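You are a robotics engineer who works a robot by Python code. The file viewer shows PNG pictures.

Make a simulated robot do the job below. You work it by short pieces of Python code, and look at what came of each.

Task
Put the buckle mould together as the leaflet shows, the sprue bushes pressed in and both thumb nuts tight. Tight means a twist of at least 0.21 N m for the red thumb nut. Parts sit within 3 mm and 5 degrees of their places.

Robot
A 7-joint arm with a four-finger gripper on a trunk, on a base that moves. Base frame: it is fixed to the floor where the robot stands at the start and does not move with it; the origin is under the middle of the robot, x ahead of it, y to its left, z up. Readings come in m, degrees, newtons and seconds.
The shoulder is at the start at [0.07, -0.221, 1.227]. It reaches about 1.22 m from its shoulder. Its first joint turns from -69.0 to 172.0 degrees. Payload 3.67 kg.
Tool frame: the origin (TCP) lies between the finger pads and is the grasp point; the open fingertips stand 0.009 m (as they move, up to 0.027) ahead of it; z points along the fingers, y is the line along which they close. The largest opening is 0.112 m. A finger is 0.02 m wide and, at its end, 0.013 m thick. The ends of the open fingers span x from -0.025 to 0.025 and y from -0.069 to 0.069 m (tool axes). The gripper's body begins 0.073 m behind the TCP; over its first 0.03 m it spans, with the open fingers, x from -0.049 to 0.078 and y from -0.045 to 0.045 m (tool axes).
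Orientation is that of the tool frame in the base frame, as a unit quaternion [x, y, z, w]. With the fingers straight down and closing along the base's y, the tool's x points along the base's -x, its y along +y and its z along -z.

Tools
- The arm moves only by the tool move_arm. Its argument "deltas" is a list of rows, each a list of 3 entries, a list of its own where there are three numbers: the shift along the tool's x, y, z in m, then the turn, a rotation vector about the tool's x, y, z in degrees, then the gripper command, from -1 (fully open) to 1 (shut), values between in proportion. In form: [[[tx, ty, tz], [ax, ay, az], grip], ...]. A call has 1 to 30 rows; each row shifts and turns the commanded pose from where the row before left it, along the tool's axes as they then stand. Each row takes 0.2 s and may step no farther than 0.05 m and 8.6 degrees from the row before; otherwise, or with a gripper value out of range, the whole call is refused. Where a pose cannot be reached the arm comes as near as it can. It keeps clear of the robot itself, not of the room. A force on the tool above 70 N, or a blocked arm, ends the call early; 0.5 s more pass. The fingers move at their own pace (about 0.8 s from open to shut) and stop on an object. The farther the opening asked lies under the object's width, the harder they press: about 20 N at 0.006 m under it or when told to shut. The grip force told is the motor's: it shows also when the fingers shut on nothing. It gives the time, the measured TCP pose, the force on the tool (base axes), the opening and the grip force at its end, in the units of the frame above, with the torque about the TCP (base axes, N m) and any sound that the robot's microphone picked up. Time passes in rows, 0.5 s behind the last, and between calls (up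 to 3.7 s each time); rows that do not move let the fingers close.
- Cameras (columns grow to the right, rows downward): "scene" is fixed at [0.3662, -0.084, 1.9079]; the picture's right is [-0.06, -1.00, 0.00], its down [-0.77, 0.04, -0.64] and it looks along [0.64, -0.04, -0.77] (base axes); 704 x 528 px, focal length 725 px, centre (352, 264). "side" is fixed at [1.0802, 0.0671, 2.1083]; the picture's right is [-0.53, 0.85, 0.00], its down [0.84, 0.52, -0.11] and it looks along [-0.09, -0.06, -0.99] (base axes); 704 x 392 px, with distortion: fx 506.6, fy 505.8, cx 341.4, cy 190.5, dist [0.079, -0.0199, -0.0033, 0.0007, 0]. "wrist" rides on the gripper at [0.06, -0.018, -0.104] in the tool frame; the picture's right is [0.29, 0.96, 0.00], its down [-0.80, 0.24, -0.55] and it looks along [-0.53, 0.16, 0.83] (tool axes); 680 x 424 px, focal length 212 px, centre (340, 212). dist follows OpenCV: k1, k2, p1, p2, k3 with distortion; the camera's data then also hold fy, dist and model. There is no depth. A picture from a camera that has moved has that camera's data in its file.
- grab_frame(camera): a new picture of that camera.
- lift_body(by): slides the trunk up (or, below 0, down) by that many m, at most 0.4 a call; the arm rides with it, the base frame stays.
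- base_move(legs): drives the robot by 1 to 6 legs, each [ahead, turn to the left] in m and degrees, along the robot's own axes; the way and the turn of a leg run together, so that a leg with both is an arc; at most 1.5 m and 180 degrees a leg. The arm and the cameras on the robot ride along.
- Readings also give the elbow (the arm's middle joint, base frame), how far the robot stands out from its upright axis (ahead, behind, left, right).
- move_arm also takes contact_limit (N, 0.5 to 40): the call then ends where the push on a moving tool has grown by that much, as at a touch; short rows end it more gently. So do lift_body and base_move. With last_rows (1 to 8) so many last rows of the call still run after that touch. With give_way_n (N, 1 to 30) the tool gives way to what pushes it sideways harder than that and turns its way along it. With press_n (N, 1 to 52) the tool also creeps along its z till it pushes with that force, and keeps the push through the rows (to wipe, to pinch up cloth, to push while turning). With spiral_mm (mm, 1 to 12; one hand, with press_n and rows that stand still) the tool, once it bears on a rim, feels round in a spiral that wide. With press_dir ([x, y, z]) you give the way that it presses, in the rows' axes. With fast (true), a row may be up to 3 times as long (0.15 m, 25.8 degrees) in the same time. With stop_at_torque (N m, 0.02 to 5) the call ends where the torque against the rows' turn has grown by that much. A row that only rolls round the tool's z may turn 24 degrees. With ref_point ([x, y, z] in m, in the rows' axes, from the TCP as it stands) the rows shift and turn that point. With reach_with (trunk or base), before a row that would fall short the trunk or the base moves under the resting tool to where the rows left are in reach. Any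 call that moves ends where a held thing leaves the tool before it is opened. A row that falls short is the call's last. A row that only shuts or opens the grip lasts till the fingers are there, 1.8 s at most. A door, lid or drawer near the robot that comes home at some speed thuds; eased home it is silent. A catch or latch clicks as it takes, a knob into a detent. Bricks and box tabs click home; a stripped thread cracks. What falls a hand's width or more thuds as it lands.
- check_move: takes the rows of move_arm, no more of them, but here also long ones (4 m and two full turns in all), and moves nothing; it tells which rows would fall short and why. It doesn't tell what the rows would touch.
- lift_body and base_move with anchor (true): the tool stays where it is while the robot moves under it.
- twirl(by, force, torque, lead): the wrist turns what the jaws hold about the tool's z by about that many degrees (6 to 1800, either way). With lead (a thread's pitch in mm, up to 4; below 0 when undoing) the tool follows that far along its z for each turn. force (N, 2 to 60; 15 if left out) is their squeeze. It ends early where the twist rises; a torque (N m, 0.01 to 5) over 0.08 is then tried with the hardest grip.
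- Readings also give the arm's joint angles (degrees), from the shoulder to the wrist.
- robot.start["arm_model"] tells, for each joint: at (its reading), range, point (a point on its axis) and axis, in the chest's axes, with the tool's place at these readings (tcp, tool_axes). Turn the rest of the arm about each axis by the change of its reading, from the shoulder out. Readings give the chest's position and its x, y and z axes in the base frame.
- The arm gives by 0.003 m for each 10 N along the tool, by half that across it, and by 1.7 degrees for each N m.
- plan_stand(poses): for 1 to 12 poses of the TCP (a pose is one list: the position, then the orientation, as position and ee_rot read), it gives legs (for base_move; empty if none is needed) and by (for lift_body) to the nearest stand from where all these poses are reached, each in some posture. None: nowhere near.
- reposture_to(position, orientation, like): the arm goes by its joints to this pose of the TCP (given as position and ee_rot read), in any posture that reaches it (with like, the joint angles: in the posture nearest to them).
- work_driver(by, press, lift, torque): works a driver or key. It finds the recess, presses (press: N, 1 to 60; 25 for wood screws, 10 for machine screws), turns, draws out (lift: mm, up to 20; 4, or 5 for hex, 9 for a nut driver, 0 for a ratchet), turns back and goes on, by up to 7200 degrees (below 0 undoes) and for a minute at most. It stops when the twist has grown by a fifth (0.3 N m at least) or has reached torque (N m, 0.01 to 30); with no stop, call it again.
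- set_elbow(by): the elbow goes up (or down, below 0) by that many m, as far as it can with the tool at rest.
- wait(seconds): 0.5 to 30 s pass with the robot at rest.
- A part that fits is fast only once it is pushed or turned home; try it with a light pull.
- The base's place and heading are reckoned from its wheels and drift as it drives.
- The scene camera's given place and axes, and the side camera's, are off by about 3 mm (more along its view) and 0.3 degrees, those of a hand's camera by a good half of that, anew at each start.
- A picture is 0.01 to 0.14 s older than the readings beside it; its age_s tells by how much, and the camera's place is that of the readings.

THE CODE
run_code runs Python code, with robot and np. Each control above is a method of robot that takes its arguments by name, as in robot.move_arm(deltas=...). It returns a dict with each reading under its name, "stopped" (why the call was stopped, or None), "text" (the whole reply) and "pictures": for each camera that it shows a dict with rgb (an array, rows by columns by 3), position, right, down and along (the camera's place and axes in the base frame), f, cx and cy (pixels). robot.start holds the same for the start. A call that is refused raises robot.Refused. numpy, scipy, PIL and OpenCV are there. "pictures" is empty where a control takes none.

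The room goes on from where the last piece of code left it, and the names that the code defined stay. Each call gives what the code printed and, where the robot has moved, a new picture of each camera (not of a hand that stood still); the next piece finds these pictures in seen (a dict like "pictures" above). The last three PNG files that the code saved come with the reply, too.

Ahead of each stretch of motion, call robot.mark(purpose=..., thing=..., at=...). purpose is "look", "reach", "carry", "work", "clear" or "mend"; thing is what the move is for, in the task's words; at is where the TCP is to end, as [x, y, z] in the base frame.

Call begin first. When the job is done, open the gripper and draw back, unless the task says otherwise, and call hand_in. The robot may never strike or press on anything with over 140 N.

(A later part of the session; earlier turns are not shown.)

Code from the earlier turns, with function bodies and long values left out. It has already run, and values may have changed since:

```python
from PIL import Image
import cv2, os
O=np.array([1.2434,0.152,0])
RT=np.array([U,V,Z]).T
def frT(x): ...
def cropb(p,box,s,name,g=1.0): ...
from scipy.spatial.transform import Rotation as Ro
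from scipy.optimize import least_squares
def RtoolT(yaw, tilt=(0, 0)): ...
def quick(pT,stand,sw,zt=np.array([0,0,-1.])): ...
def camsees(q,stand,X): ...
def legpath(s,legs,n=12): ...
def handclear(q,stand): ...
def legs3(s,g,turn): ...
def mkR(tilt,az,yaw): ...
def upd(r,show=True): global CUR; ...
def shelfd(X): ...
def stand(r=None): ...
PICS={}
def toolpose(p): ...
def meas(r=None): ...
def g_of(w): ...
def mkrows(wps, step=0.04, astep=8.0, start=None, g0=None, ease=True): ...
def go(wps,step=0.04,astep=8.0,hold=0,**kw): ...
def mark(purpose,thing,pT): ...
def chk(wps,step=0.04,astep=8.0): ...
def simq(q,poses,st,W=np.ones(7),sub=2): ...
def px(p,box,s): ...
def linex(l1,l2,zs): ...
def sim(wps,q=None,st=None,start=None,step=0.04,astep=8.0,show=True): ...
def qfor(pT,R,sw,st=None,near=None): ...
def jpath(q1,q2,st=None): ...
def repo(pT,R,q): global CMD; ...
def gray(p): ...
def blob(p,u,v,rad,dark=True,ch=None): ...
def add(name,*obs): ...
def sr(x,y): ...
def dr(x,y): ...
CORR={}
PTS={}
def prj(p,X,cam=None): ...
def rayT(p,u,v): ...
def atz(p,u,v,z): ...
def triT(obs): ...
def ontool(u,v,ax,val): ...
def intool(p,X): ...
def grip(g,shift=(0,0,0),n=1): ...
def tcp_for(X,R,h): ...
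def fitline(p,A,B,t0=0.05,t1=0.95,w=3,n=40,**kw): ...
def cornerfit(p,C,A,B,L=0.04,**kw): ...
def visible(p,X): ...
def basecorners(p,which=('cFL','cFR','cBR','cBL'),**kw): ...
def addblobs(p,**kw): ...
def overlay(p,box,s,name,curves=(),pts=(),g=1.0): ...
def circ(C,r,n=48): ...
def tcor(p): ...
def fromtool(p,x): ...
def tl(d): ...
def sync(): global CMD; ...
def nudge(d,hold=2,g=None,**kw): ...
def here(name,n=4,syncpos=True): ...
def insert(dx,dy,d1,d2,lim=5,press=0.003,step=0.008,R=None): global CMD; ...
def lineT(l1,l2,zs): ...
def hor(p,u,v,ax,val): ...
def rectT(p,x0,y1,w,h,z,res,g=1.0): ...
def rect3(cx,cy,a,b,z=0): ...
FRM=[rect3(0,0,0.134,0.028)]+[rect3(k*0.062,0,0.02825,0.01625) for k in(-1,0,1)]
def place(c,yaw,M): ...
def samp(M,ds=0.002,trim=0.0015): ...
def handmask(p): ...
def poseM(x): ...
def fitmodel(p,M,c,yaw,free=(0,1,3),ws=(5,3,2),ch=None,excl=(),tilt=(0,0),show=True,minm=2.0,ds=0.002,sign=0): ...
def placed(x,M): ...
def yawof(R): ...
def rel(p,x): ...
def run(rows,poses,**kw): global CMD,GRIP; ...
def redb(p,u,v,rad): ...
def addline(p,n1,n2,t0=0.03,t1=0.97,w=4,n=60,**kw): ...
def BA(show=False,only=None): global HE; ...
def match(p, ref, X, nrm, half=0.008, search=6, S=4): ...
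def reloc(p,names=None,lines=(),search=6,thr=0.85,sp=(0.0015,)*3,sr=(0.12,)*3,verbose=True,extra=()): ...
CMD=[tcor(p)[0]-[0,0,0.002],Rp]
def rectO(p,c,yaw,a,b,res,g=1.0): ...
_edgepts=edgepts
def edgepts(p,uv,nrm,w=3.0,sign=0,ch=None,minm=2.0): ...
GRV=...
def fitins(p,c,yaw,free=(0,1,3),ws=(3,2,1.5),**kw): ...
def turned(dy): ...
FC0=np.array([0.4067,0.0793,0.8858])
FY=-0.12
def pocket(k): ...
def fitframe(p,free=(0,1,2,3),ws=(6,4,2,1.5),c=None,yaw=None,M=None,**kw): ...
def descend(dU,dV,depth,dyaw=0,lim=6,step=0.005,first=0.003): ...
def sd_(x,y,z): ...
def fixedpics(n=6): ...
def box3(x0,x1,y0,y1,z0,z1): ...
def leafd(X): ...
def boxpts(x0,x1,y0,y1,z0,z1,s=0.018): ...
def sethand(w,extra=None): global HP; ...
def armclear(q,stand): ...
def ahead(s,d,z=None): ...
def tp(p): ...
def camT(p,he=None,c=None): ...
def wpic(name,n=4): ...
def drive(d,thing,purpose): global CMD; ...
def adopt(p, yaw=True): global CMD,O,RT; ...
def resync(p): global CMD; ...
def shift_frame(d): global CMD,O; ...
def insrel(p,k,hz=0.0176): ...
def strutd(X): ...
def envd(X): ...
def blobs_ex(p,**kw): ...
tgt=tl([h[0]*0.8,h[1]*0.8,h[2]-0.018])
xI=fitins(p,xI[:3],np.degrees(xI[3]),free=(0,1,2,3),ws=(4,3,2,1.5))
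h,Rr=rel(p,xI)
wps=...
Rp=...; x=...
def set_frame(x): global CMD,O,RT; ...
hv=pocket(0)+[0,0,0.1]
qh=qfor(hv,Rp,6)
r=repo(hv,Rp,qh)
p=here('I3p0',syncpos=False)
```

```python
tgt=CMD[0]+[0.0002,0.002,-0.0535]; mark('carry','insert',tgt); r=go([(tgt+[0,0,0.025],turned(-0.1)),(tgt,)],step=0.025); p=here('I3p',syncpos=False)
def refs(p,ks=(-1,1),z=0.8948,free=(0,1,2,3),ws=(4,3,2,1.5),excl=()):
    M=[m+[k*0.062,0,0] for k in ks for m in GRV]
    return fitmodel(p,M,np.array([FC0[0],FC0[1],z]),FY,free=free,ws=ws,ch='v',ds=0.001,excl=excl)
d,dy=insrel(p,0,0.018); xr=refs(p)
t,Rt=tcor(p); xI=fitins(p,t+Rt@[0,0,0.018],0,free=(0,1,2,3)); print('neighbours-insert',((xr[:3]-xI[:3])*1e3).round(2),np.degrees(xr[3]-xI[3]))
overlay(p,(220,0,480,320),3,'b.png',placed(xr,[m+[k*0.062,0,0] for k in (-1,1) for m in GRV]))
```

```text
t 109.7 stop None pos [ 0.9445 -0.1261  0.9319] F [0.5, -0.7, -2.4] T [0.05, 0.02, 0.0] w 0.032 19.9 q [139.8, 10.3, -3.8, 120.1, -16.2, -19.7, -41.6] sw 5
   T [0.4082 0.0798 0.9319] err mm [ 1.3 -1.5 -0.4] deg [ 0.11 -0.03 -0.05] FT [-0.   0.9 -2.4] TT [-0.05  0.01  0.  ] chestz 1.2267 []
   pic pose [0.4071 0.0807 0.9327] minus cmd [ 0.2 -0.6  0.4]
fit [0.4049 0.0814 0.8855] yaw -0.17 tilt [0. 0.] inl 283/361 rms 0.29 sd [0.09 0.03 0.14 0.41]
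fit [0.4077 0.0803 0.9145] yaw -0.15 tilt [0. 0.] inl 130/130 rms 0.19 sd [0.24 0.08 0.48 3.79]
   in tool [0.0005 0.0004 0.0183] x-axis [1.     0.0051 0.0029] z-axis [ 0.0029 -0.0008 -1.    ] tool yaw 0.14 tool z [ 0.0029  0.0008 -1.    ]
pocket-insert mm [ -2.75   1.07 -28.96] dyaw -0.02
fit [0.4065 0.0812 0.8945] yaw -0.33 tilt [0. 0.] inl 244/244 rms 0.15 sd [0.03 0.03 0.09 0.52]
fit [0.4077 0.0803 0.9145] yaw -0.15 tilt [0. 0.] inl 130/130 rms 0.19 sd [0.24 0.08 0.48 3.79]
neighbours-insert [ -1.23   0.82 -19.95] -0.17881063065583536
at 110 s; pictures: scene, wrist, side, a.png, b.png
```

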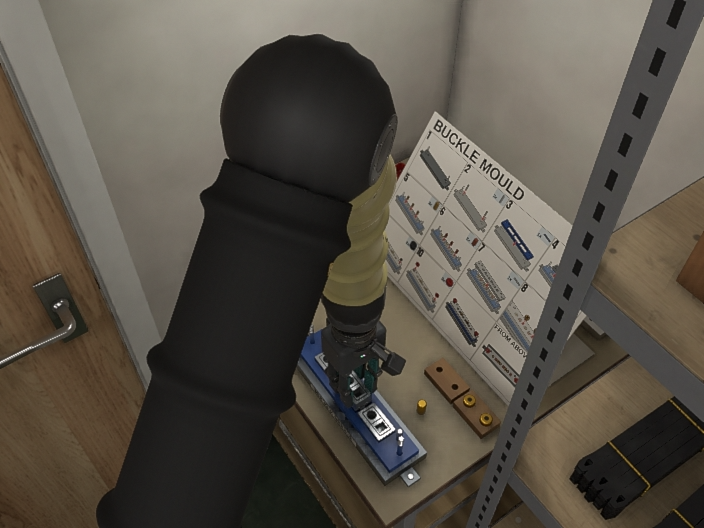

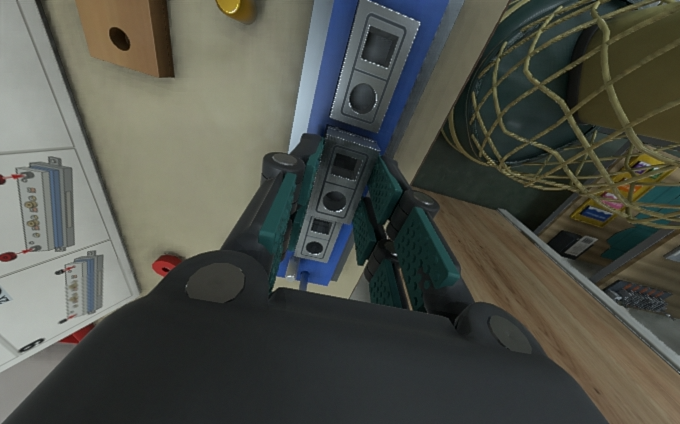

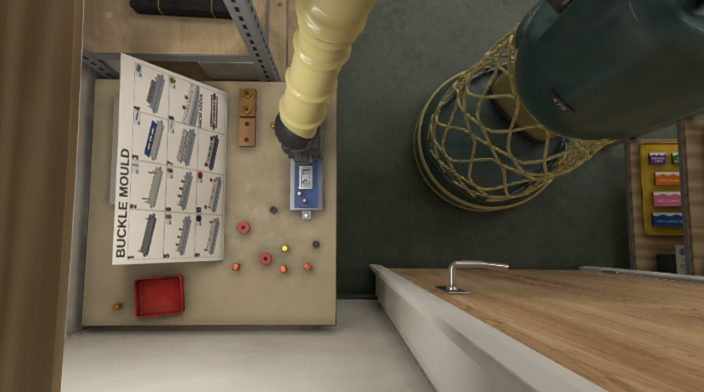

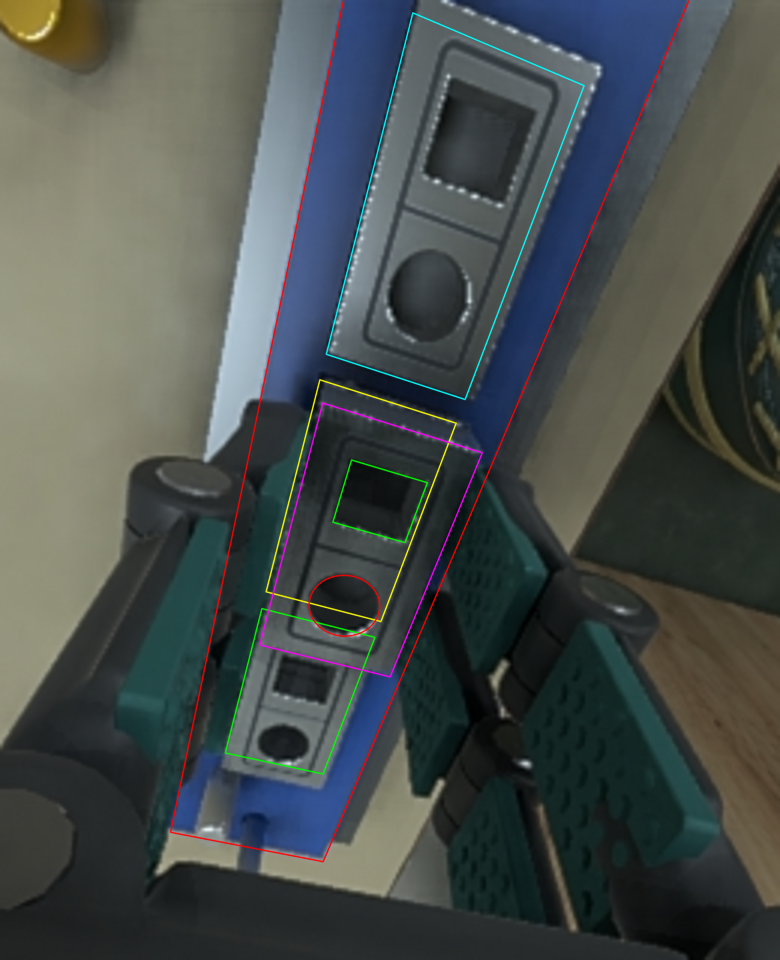

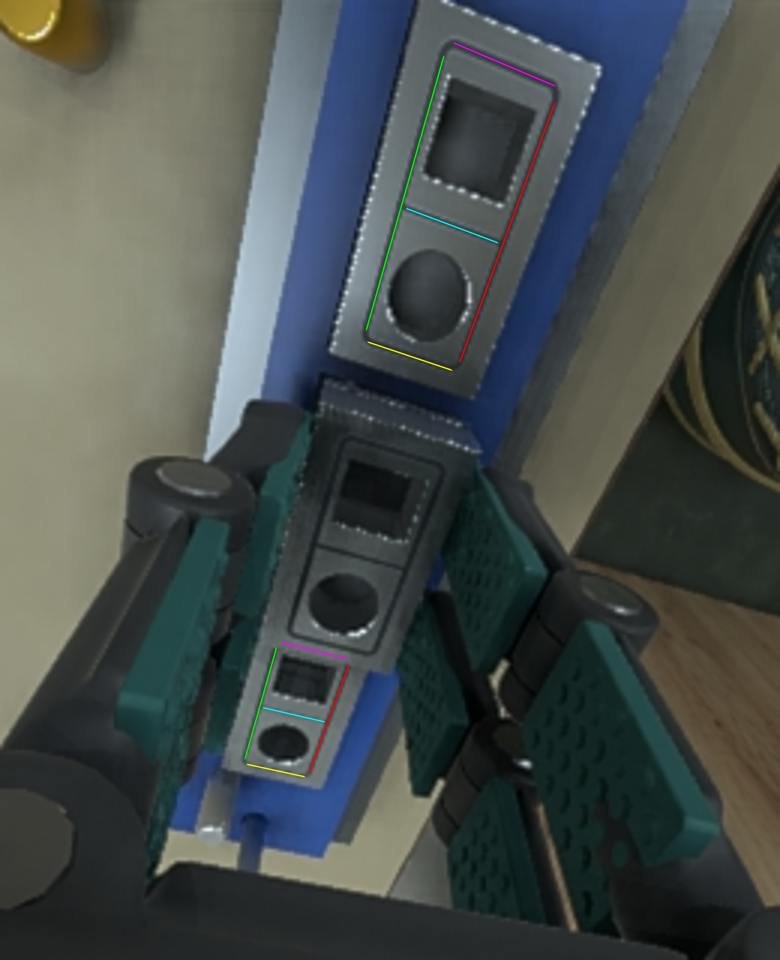

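```python
mark('carry','insert',CMD[0]+[-0.001,0.0007,-0.02]); r=descend(-0.001,0.0007,0.024,dyaw=-0.08); p=here('I3i',syncpos=False)
xr=refs(p); t,Rt=tcor(p); xI=fitins(p,t+Rt@[0,0,0.018],0,free=(0,1,2,3)); print('neighbours-insert',((xr[:3]-xI[:3])*1e3).round(2),np.degrees(xr[3]-xI[3]))
```

```text
t 111.5 stop stopped in row 6: the force on the tool changed by as much as was asked; the commanded pose now lies on the row's line, as far along as the tool got pos [ 0.946  -0.1273  0.9129] F [0.2, 0.4, -1.5] T [-0.02, 0.02, 0.0] w 0.032 19.8 q [137.6, 10.3, -3.7, 119.5, -16.4, -18.0, -41.4] sw 5
   T [0.4076 0.0816 0.9129] err mm [ 1.7 -0.4  4.6] deg [ 0.11 -0.03  0.03] FT [-0.4 -0.2 -1.5] TT [ 0.01 -0.03  0.  ] chestz 1.2266 []
   went down 19.0 mm
   pic pose [0.4064 0.0808 0.9127] minus cmd [ 0.5 -1.2 -0.6]
fit [0.4067 0.0803 0.8944] yaw -0.32 tilt [0. 0.] inl 259/260 rms 0.19 sd [0.04 0.03 0.08 0.41]
fit [0.407  0.0804 0.8945] yaw -0.17 tilt [0. 0.] inl 130/130 rms 0.16 sd [0.18 0.06 0.35 3.42]
neighbours-insert [-0.25 -0.15 -0.12] -0.14291189304008647
at 112 s; pictures: scene, wrist, side
```

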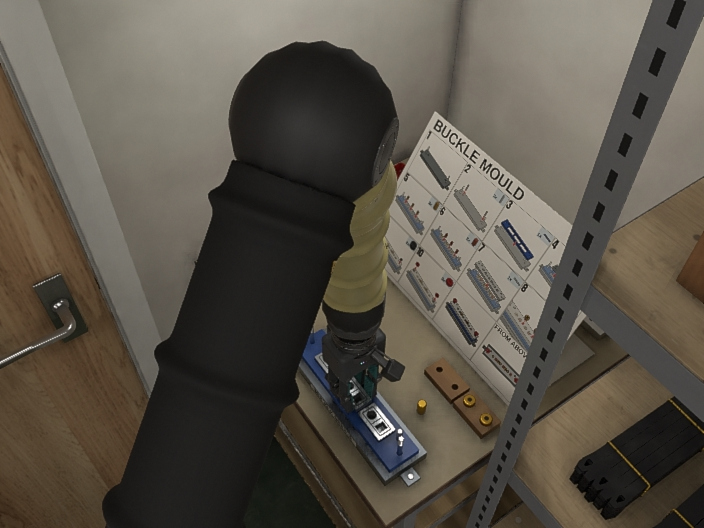

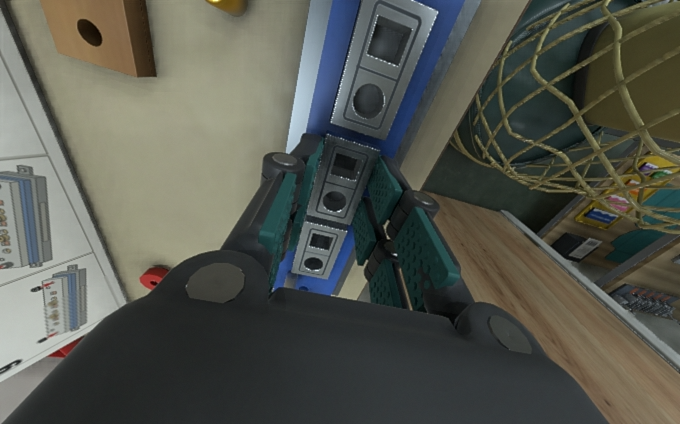

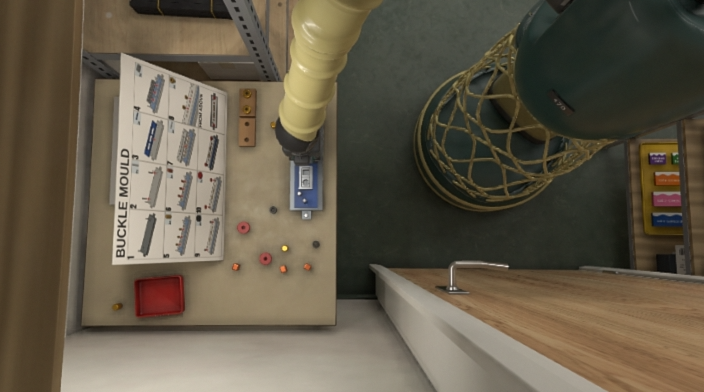

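```python
xr3=refs(p,ks=(-1,0,1)); IZ=0.8947
mark('clear','insert',tl([0,0,-0.04])); r=grip(g_of(0.046),(0,0,-0.001),n=0)
c1=np.array([0.4799,0.1623,0.879]); Rg=RtoolT(360); hv=tcp_for(c1+[0,0,0.03],Rg,[0.0155,0,0.015])
wps=[(tl([0,0,-0.03]),),(tl([0,0,-0.04])+[0.02,0.03,0],Rg,g_of(0.03)),(hv+[-0.005,-0.008,0.012],),(hv,)]
sim(wps); mark('reach','round core',hv); r=go(wps,step=0.03); p=here('C1h',syncpos=False)
obs=reloc(p,search=5,extra=blobs_ex(p,hole1=12,bush1=9))
overlay(p,(300,100,400,200),10,'a.png',[circ(c1,0.0075),circ(c1-[0,0,0.027],0.0075)])
```

```text
fit [0.4068 0.0803 0.8944] yaw -0.33 tilt [0. 0.] inl 375/389 rms 0.18 sd [0.04 0.02 0.08 0.4 ]
t 112.7 stop None pos [ 0.9475 -0.1267  0.9127] F [0.9, -0.2, 0.3] T [-0.01, 0.01, -0.01] w 0.046 0.0 q [137.7, 10.2, -3.7, 119.5, -16.4, -18.2, -41.4] sw 5
   T [0.406  0.0819 0.9127] err mm [ 0.1 -0.1 -1.6] deg [ 0.11 -0.03  0.03] FT [-0.7  0.7  0.3] TT [ 0.   -0.01 -0.01] chestz 1.2266 []
sim n=5 arm 64 rack hand 68 rack lim 24 sw 8 [139.  18.  -9. 114. -20. -23. -48.]
t 114.3 stop None pos [ 0.9399 -0.2248  0.9228] F [-1.2, 0.0, -0.3] T [0.0, -0.02, 0.01] w 0.0301 0.2 q [138.7, 18.6, -8.6, 113.9, -20.2, -23.4, -47.6] sw 8
   T [0.4648 0.1607 0.9228] err mm [ 0.4 -1.6 -1.2] deg [-0.03 -0.11 -0.02] FT [ 1.  -0.6 -0.3] TT [0.01 0.02 0.01] chestz 1.2267 []
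   pic pose [0.4652 0.1607 0.9234] minus cmd [ 0.8 -1.6 -0.6]
reloc [ 0.1 -1.8  1.4] [0.05 0.03 0.13] sd [0.2  0.18 0.37] hole1:0.4 bush1:0.1 lf10:0.8 lfn:0.4 lfn2:0.1 hole1:0.4 lfA:1.1 lfg2:1.2 
   tool at [0.4654 0.1589 0.9248]
at 114 s; pictures: scene, wrist, side, a.png
```

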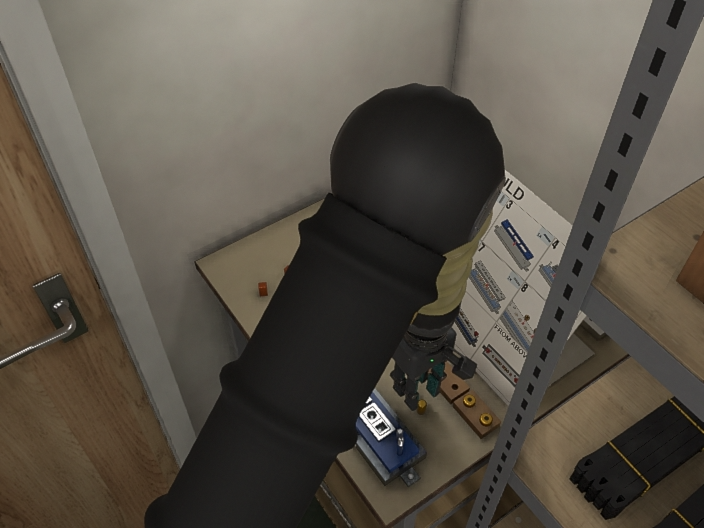

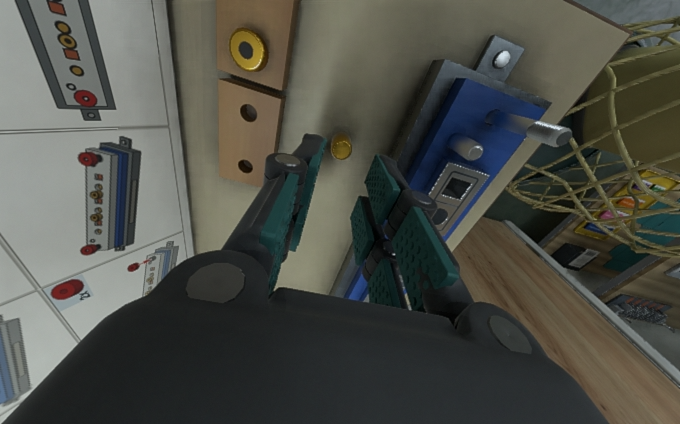

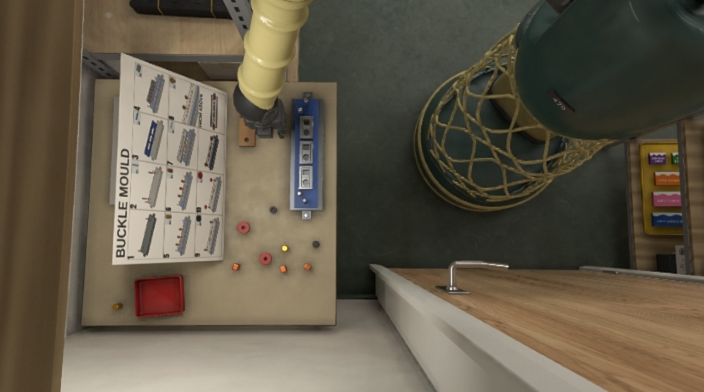

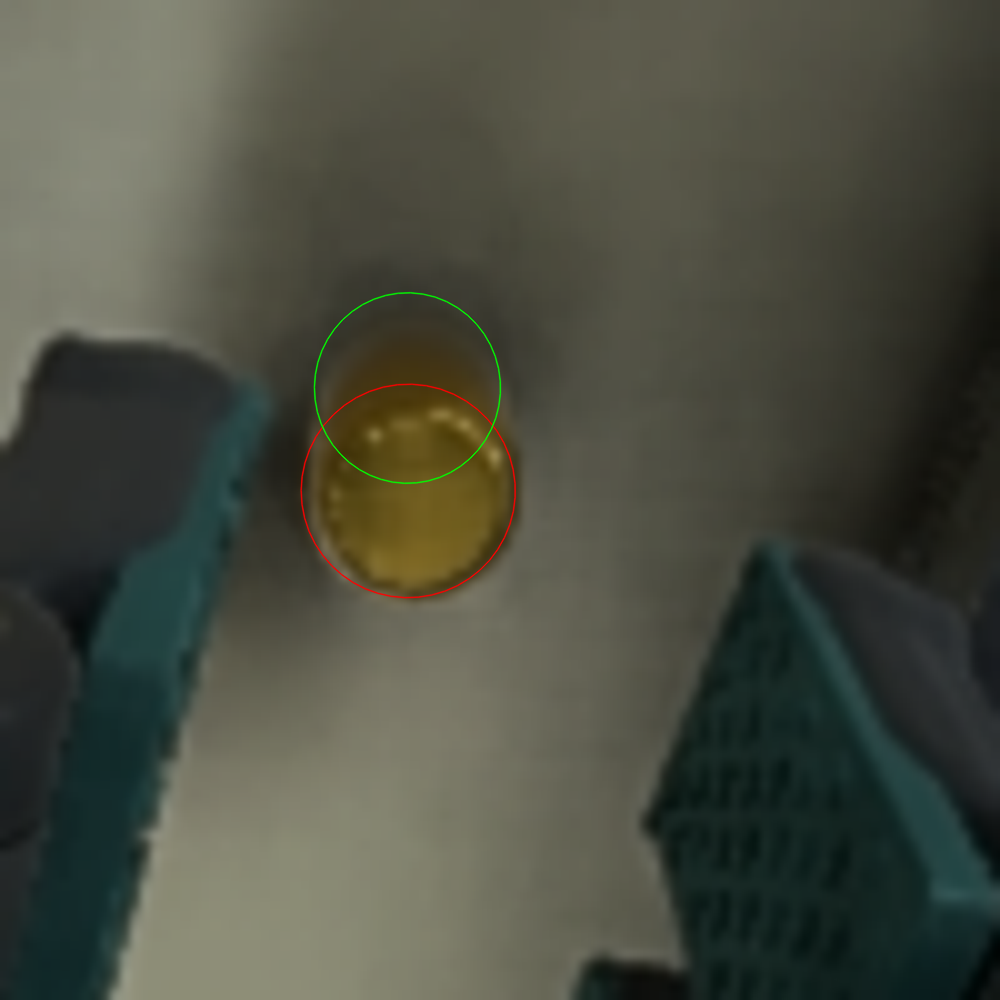

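```python
from scipy.spatial import ConvexHull
def hullpts(p,P3,n=70):
    uv=prj(p,P3); h=uv[ConvexHull(uv).vertices]; h=np.vstack([h,h[:1]]); s=np.r_[0,np.cumsum(np.linalg.norm(np.diff(h,axis=0),axis=1))]
    ss=np.linspace(0,s[-1],n,endpoint=False); f=lambda t:np.c_[np.interp(t%s[-1],s,h[:,0]),np.interp(t%s[-1],s,h[:,1])]
    P=f(ss); T=f(ss+.7)-f(ss-.7); T/=np.linalg.norm(T,axis=1)[:,None]; N=np.c_[T[:,1],-T[:,0]]
    if ((P-P.mean(0))*N).sum()<0: N=-N
    return P,N
def hulld(p,P3,e):
    eq=ConvexHull(prj(p,P3)).equations; return (e@eq[:,:2].T+eq[:,2]).max(1)
def cylpts(x,ch=0.001): return np.vstack([circ([x[0],x[1],x[2]],x[4]-ch,36),circ([x[0],x[1],x[2]-ch],x[4],36),circ([x[0],x[1],x[3]+ch],x[4],36),circ([x[0],x[1],x[3]],x[4]-ch,36)])
def chroma(p,kind):
    im=p['rgbf']+4; s=im.sum(2); c=dict(gold=(im[...,0]+im[...,1]-2*im[...,2])/s,cu=(2*im[...,0]-im[...,1]-im[...,2])/s,dark=-np.log(s)*0.5)[kind]
    q=dict(p); q['rgbf']=np.repeat(c[...,None]*200,3,2); return q
def fitsil(ps,fun,x0,free,kind,ws=(4,2.5,1.5),show=True,excl=()):
    x=np.array(x0,float); free=list(free); qs=[chroma(p,kind) for p in ps]
    for w in ws:
        E=[]
        for p,q in zip(ps,qs):
            P,N=hullpts(p,fun(x)); e,_=_edgepts(q,P,N,w,-1,[1,0,0],4.0)
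            for ex in excl: e=e[[cv2.pointPolygonTest(np.float32(ex),(float(a),float(b)),False)<0 for a,b in e]]
            E.append(e)
        def f(y):
            z=x.copy(); z[free]=y; return np.concatenate([hulld(p,fun(z),e) for p,e in zip(ps,E)])
        s=least_squares(f,x[free],loss='cauchy',f_scale=max(.3,w/6),x_scale=1e-3); x[free]=s.x
    res=f(s.x)
    if show: print('sil',x.round(4),'n',len(res),'inl',(np.abs(res)<.6).sum(),'sd',(np.sqrt(np.diag(np.linalg.pinv(s.jac.T@s.jac)))*0.4e3).round(2))
    return x
for k in('I1p','I1done','I3p0'): reloc(PICS[k],search=5,extra=blobs_ex(PICS[k],hole1=11),verbose=False)
ps=[PICS[k] for k in('C1h','I1p','I1done','Bp','F0','D1h','I3p0')]
xc=fitsil(ps,cylpts,[0.48,0.1625,0.879,0.853,0.007],range(5),'gold')
ps=[PICS[k] for k in('T2','T4','D1p','F1','D1h')]
xc2=fitsil(ps,cylpts,[0.174,0.13,0.879,0.853,0.007],range(5),'gold',ws=(7,4,2.5,1.5))
x=fitsil([p],cylpts,xc,(0,1),'gold'); print(intool(p,x[:3]))
overlay(PICS['D1p'],(480,105,545,165),12,'a.png',[circ(xc2[:3],xc2[4]),circ([*xc2[:2],xc2[3]],xc2[4])])
```

```text
sil [0.4796 0.1617 0.8807 0.8621 0.0068] n 477 inl 410 sd [0.04 0.04 0.18 0.24 0.04]
sil [0.1744 0.1298 0.8793 0.8533 0.0067] n 342 inl 322 sd [0.07 0.04 0.15 0.16 0.04]
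sil [0.4796 0.1614 0.8807 0.8621 0.0068] n 70 inl 68 sd [0.08 0.08]
[ 0.0142 -0.0025  0.0441]
at 114 s; pictures: a.png
```

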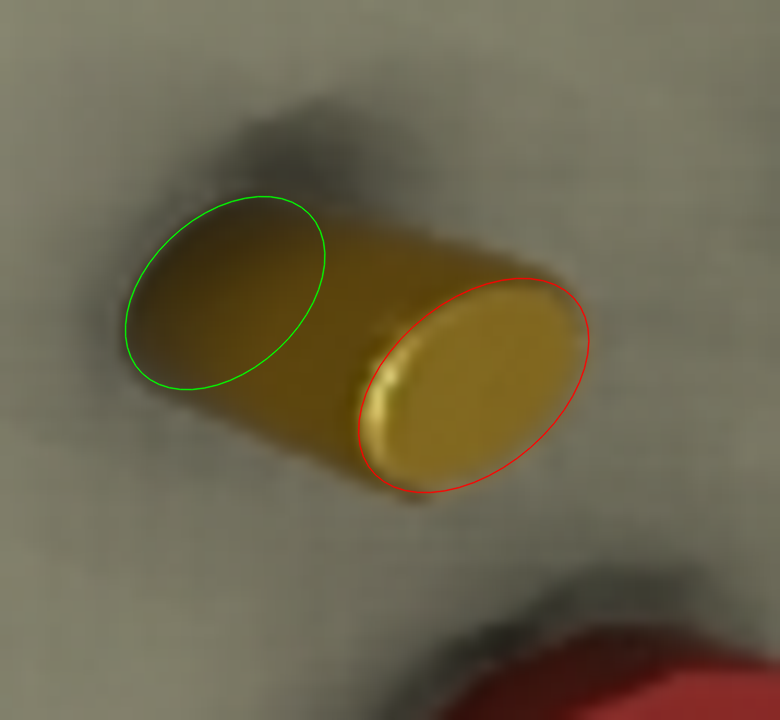

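```python
tgt=tl([-0.001,-0.002,0.029]); mark('reach','round core',tgt); r=go([(tgt+[0,0,0.014],None,g_of(0.026)),(tgt,)],step=0.02); p=here('C1g',syncpos=False)
CORR[id(p)]=CORR[id(PICS['C1h'])].copy(); obs=reloc(p,search=5,extra=blobs_ex(p,hole1=14,bush1=10))
x=fitsil([p],cylpts,[0.4796,0.1617,0.880,0.858,0.0068],(0,1),'gold'); h=intool(p,x[:3]); print(h)
overlay(p,(300,120,400,220),8,'a.png',[circ(x[:3],0.007),circ([x[0],x[1],0.852],0.007)])
if abs(h[1])<0.003 and abs(h[0]-0.0155)<0.003: r=grip(1,(0,h[1]*0.8,0),n=0); p=here('C1c',syncpos=False); cropb(p,(300,120,400,220),8,'b.png',1.5)
```

```text
t 115.1 stop None pos [ 0.9431 -0.2275  0.8926] F [0.2, 0.1, -0.5] T [0.01, 0.0, -0.02] w 0.0264 0.1 q [135.3, 18.8, -8.2, 112.8, -20.4, -21.3, -47.4] sw 7
   T [0.4636 0.1647 0.8926] err mm [ 0.2  0.4 -2.4] deg [-0.22  0.06 -0.02] FT [-0.2  0.  -0.5] TT [-0.01  0.01 -0.02] chestz 1.2267 []
   pic pose [0.4644 0.1633 0.8932] minus cmd [ 1.  -1.  -1.8]
reloc [-0.1 -0.8  1. ] [0.1  0.02 0.17] sd [0.15 0.15 0.32] hole1:0.5 bush1:2.1 hold2:1.9 bush1:0.4 lf10:1.1 lfn:0.5 lfn2:0.0 hole1:0.5 lfA:1.9 lfg2:1.3 
   tool at [0.4643 0.1625 0.8942]
sil [0.4795 0.1615 0.88   0.858  0.0068] n 70 inl 65 sd [0.1 0.1]
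[0.0152 0.0011 0.0142]
t 115.6 stop None pos [ 0.942  -0.2273  0.8938] F [-0.9, -0.9, 0.8] T [-0.04, -0.02, 0.04] w 0.0152 19.9 q [135.4, 18.8, -8.1, 112.8, -20.3, -21.3, -47.3] sw 7
   T [0.4644 0.164  0.8938] err mm [ 1.   0.5 -1.2] deg [-0.11  0.03 -0.02] FT [1.2 0.3 0.8] TT [ 0.04 -0.    0.04] chestz 1.2267 []
   pic pose [0.4641 0.1634 0.8943] minus cmd [ 0.7 -0.1 -0.7]
at 116 s; pictures: scene, wrist, side, a.png, b.png
```

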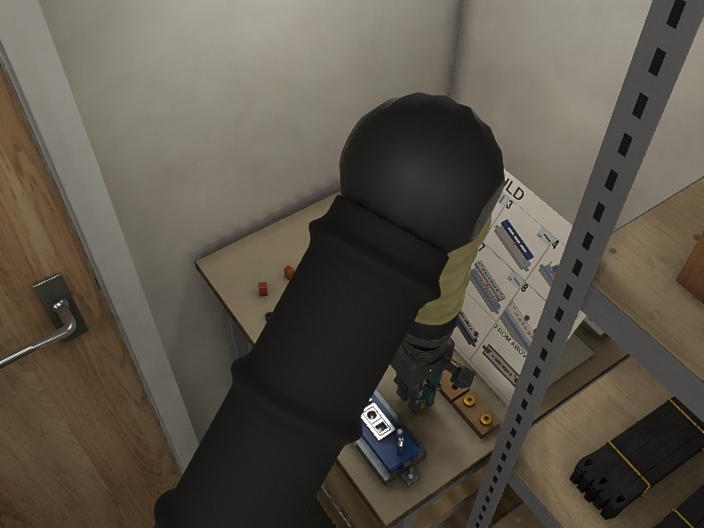

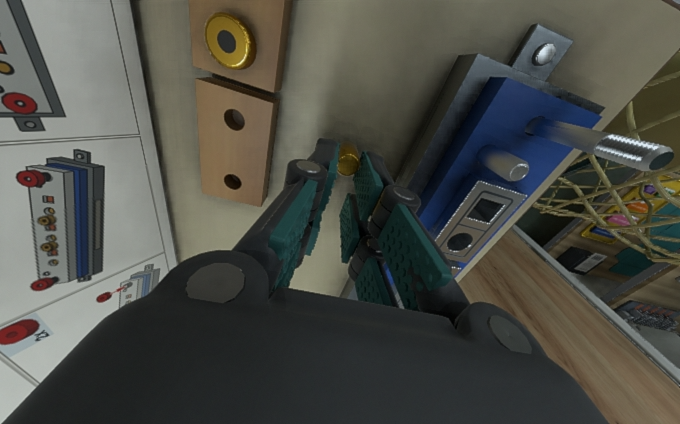

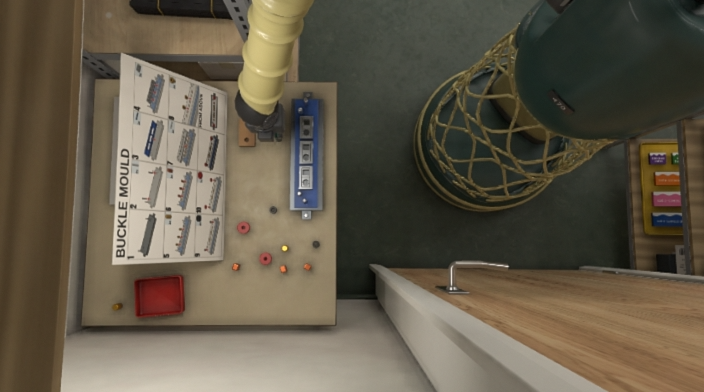

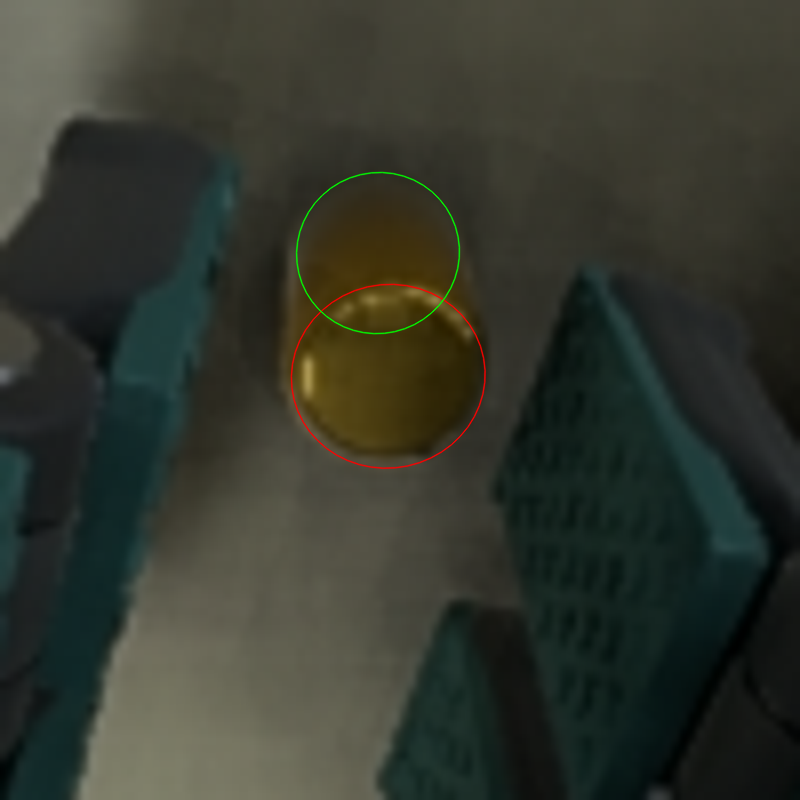

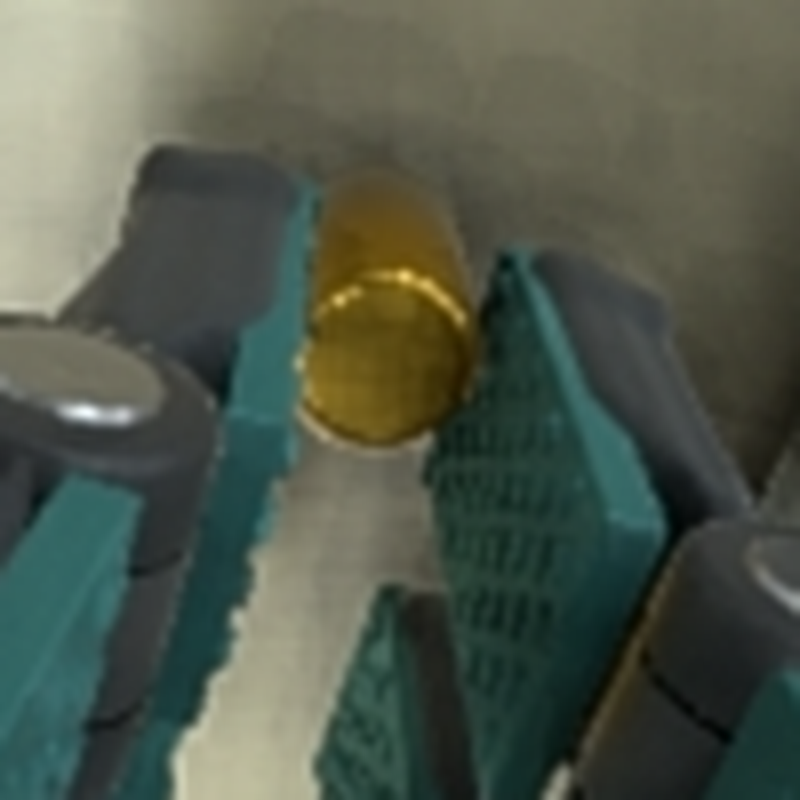

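```python
print([ontool(347.6,164.25,2,z).round(4) for z in (0.0142,0.0155,0.017)])
def holeC(k,kind): 
    a=np.radians(FY); return np.array([FC0[0],FC0[1],IZ])+(k*0.062+(-0.0125 if kind=='r' else 0.0127))*np.array([np.cos(a),np.sin(a),0])
hC=np.array([0.016,0.0003,0.0435]); hv=tcp_for(holeC(1,'r')+[0,0,0.007],Rg,hC)
wps=[(tl([0,0,-0.04]),),(tl([0,0,-0.065])+[-0.005,-0.02,0],),(hv+[0.003,0.01,0.016],),(hv,)]
sim(wps); mark('carry','round core',hv); r=go(wps,step=0.03); p=here('C1p',syncpos=False)
xr=refs(p,ks=(-1,0,1),ws=(5,3,2,1.5))
def holeat(xr,k,kind): return xr[:3]+(k*0.062+(-0.0125 if kind=='r' else 0.0127))*np.array([np.cos(xr[3]),np.sin(xr[3]),0])
H=holeat(xr,1,'r'); print('hole in tool',intool(p,H))
ALLG=[m+[k*0.062,0,0] for k in (-1,0,1) for m in GRV]
overlay(p,(300,90,400,200),9,'a.png',[circ(H,0.0078),fromtool(p,circ([0.016,0.0003,0.0155],0.0065)),fromtool(p,circ([0.016,0.0003,0.0425],0.0073))]+placed(xr,ALLG),g=1.5)
```

```text
[array([0.0166, 0.0004, 0.0142]), array([0.0161, 0.0006, 0.0155]), array([0.0156, 0.0008, 0.017 ])]
sim n=5 arm 63 rack hand 69 rack lim 21 sw 6 [143.  12.  -6. 123. -18. -19. -43.]
t 117.2 stop None pos [ 0.9179 -0.1418  0.9434] F [0.1, -1.0, -0.5] T [-0.01, 0.03, 0.0] w 0.0152 19.4 q [142.5, 12.3, -6.0, 122.7, -18.1, -19.4, -42.5] sw 6
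   T [0.4391 0.0788 0.9434] err mm [-1.1 -0.7 -1.8] deg [-0.22  0.06 -0.02] FT [ 0.5  0.9 -0.5] TT [-0.01 -0.03  0.  ] chestz 1.2266 []
   pic pose [0.439  0.0797 0.9436] minus cmd [-1.2  0.2 -1.6]
fit [0.4068 0.0815 0.8938] yaw -0.28 tilt [0. 0.] inl 236/267 rms 0.14 sd [0.05 0.04 0.13 0.66]
hole in tool [ 0.0173 -0.0016  0.0498]
at 117 s; pictures: scene, wrist, side, a.png
```

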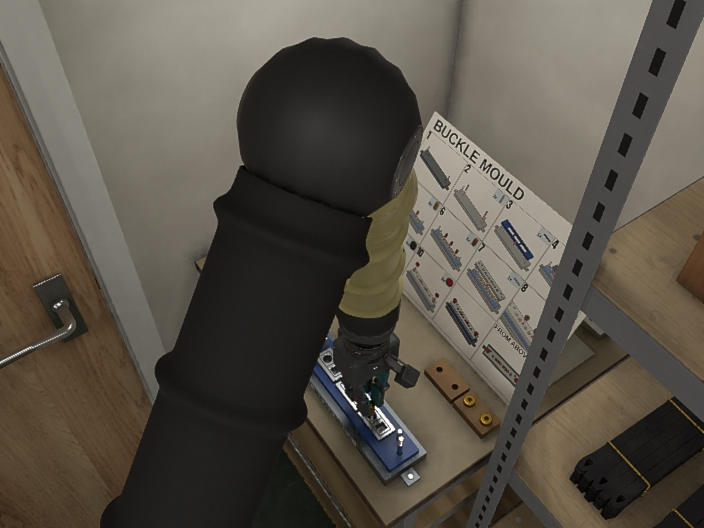

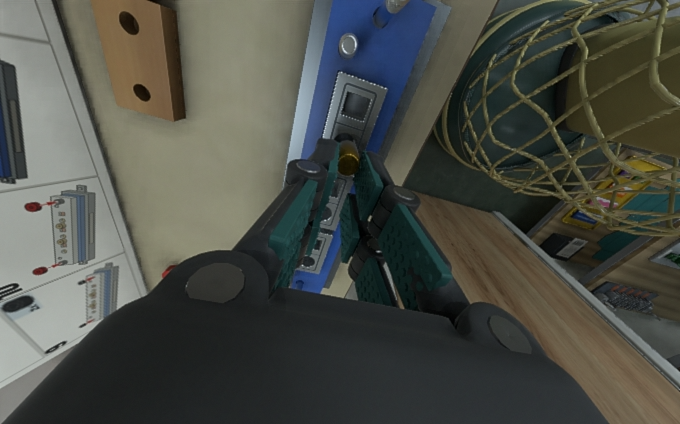

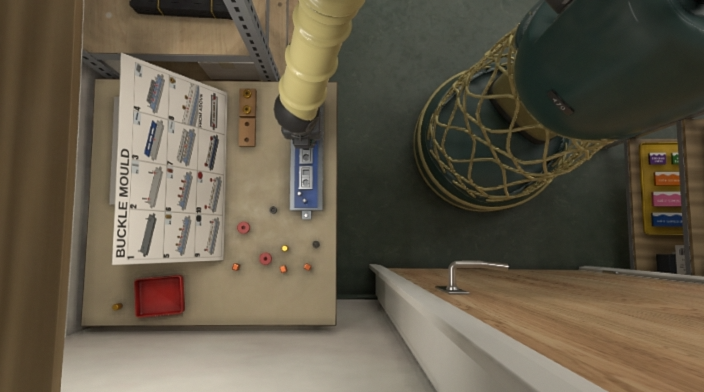

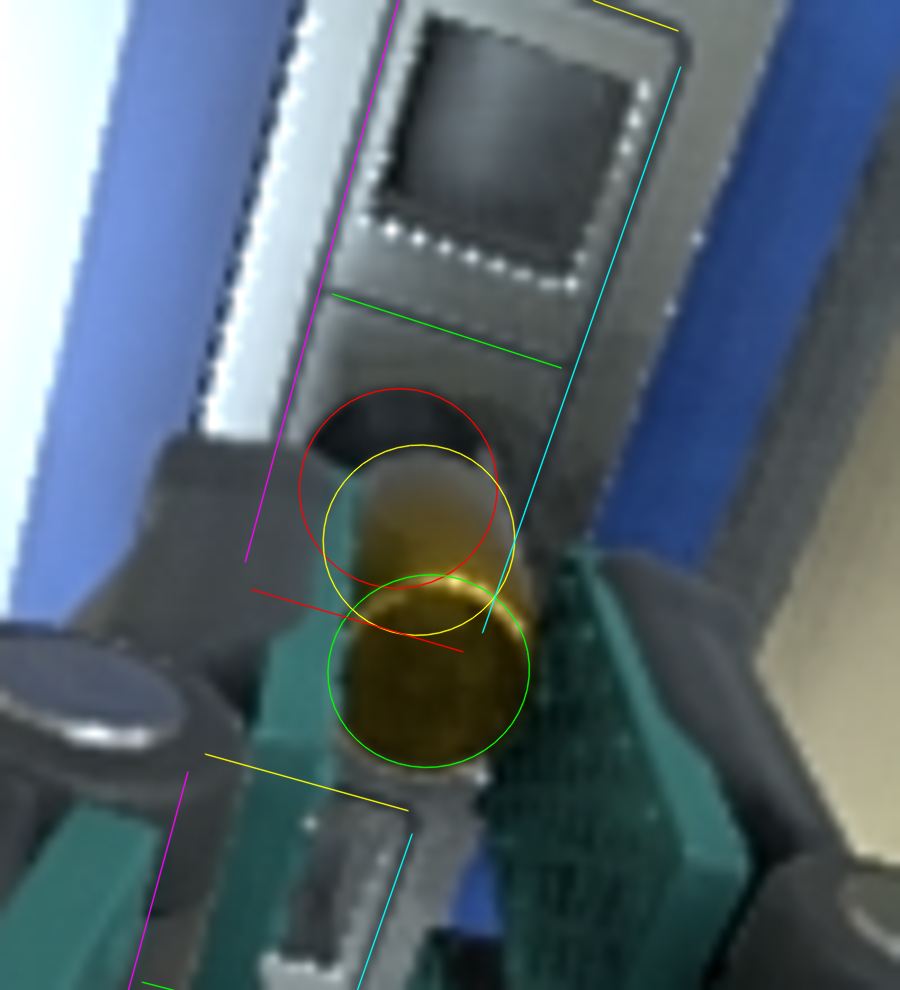

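```python
def descT(dx,dy,depth,**kw):
    d=CMD[1]@np.array([dx,dy,0]); return descend(d[0],d[1],depth,**kw)
mark('carry','round core',tl([0.0012,-0.0018,0.02])); r=descT(0.0012,-0.0018,0.027,first=0.002,lim=5); p=here('C1i',syncpos=False)
xr=refs(p,ks=(-1,0,1),ws=(5,3,2,1.5)); H=holeat(xr,1,'r'); print('hole in tool',intool(p,H))
overlay(p,(300,90,400,200),7,'a.png',[circ(H,0.0078),fromtool(p,circ([0.016,0.0003,0.0155],0.0065))],g=1.5)
```

```text
t 119.3 stop stopped in row 7: the force on the tool changed by as much as was asked; the commanded pose now lies on the row's line, as far along as the tool got pos [ 0.9167 -0.1449  0.9199] F [-0.9, -0.2, 1.3] T [-0.03, 0.03, -0.02] w 0.0152 19.7 q [139.7, 12.5, -6.1, 122.1, -18.4, -17.2, -42.4] sw 6
   T [0.4417 0.0808 0.9199] err mm [ 0.3 -0.5  1.7] deg [-0.22  0.06 -0.02] FT [ 0.9 -0.3  1.3] TT [ 0.01 -0.04 -0.02] chestz 1.2266 []
   went down 23.5 mm
   pic pose [0.4418 0.0815 0.9201] minus cmd [ 0.4  0.2 -1.6]
fit [0.4081 0.0815 0.8947] yaw -0.33 tilt [0. 0.] inl 252/269 rms 0.15 sd [0.05 0.03 0.1  0.45]
hole in tool [0.0157 0.0002 0.0254]
at 119 s; pictures: scene, wrist, side, a.png
```

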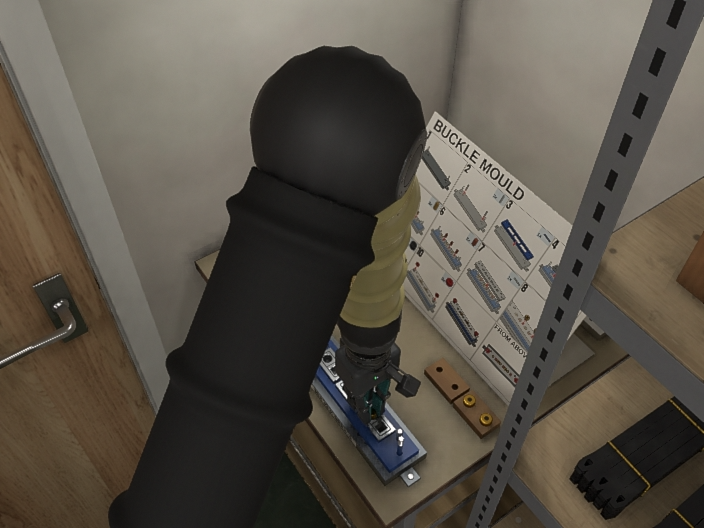

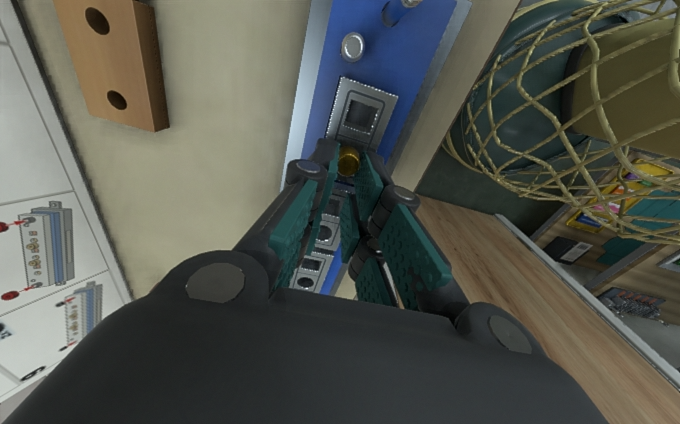

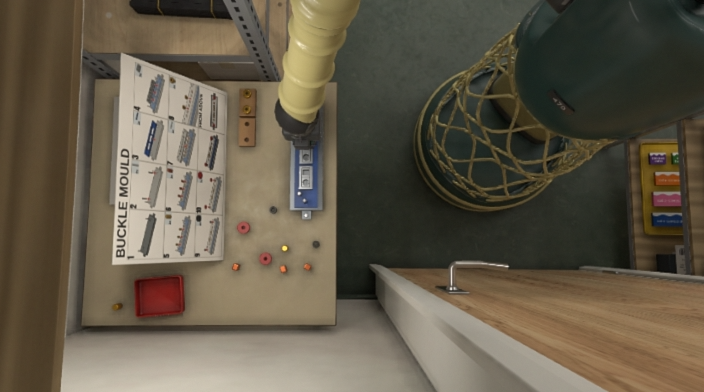

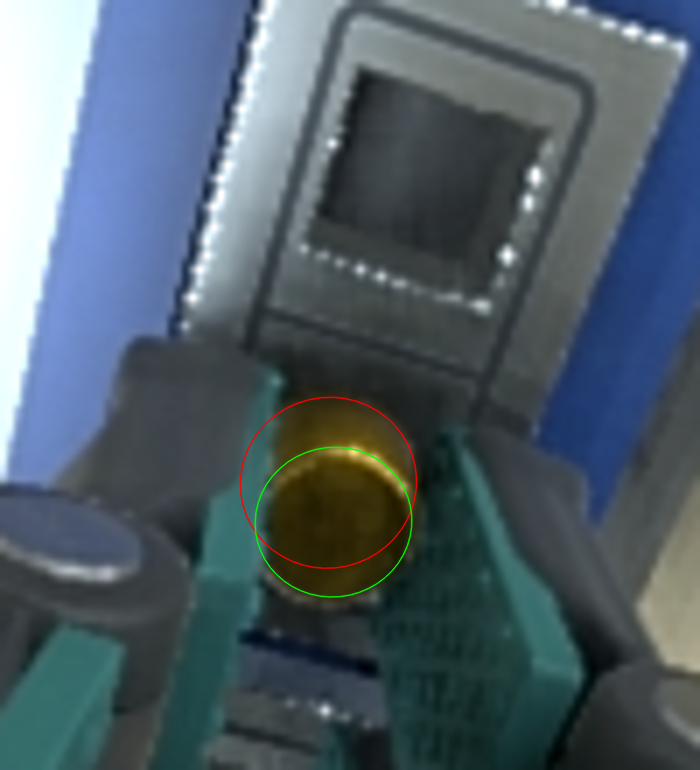

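```python
def sqpts(x,ch=0.0008):
    R=Ro.from_euler('z',x[4]*10).as_matrix(); P=[]
    for z,i in((x[2],ch),(x[2]-ch,0),(x[3]+ch,0),(x[3],ch)):
        P.append(np.array([[sx*(x[5]-i),sy*(x[6]-i),0] for sx in(-1,1) for sy in(-1,1)])@R.T+[x[0],x[1],z])
    return np.vstack(P)
for k in('T1','T3','T5','D1i','Bg'):
    q_=PICS[k]; ex=[]
    reloc(q_,search=6,extra=blobs_ex(q_,**{n:r_ for n,r_ in dict(sp1=5,sp2=7,nut1=8).items() if visible(q_,PTS[n]) and (k,n) not in(('T1','nut1'),('T3','nut1'),('T5','nut1'),('T3','sp1'),('D1i','sp1'))}),sp=(0.003,0.003,0.0012))
ims=[rectT(PICS[k],0.10,0.27,0.06,0.22,0.88,0.0002,1.2) for k in('T1','T2','T4','Bh','D1p')]
Image.fromarray(np.hstack(ims)).save('a.png')
```

```text
reloc [-1.8 -0.4  0.1] [-0.01  0.01 -0.05] sd [0.45 0.55 0.87] sp1:0.5 sp2:0.3 
   tool at [0.2237 0.0382 0.9897]
reloc [ 0.1 -4.1 -0.2] [-0.02 -0.    0.  ] sd [0.45 0.57 1.19] sp2:0.1 
   tool at [0.2213 0.0431 0.9932]
reloc [ 4.9 -1.9  1.4] [ 0.02 -0.07  0.01] sd [0.41 0.44 0.63] sp1:0.3 sp2:0.2 cBR:0.1 
   tool at [0.2258 0.045  0.9913]
reloc [-1.3 -0.1  0.4] [ 0.13 -0.08  0.04] sd [0.15 0.13 0.13] sp2:0.5 nut1:0.3 holeR:0.0 cFL:0.4 cBL:0.2 cBR:0.1 nut1:0.1 nut2:0.1 i1s:0.3 lfg0:0.6 lfc:0.3 
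   tool at [0.3139 0.1058 0.9171]
reloc [-0.4 -0.1 -0.8] [-0.03  0.05  0.08] sd [0.32 0.3  0.55] nut1:0.5 nut1:0.4 nut2:0.2 lfg1:1.4 
   tool at [0.0579 0.1974 0.8801]
at 119 s; pictures: a.png
```

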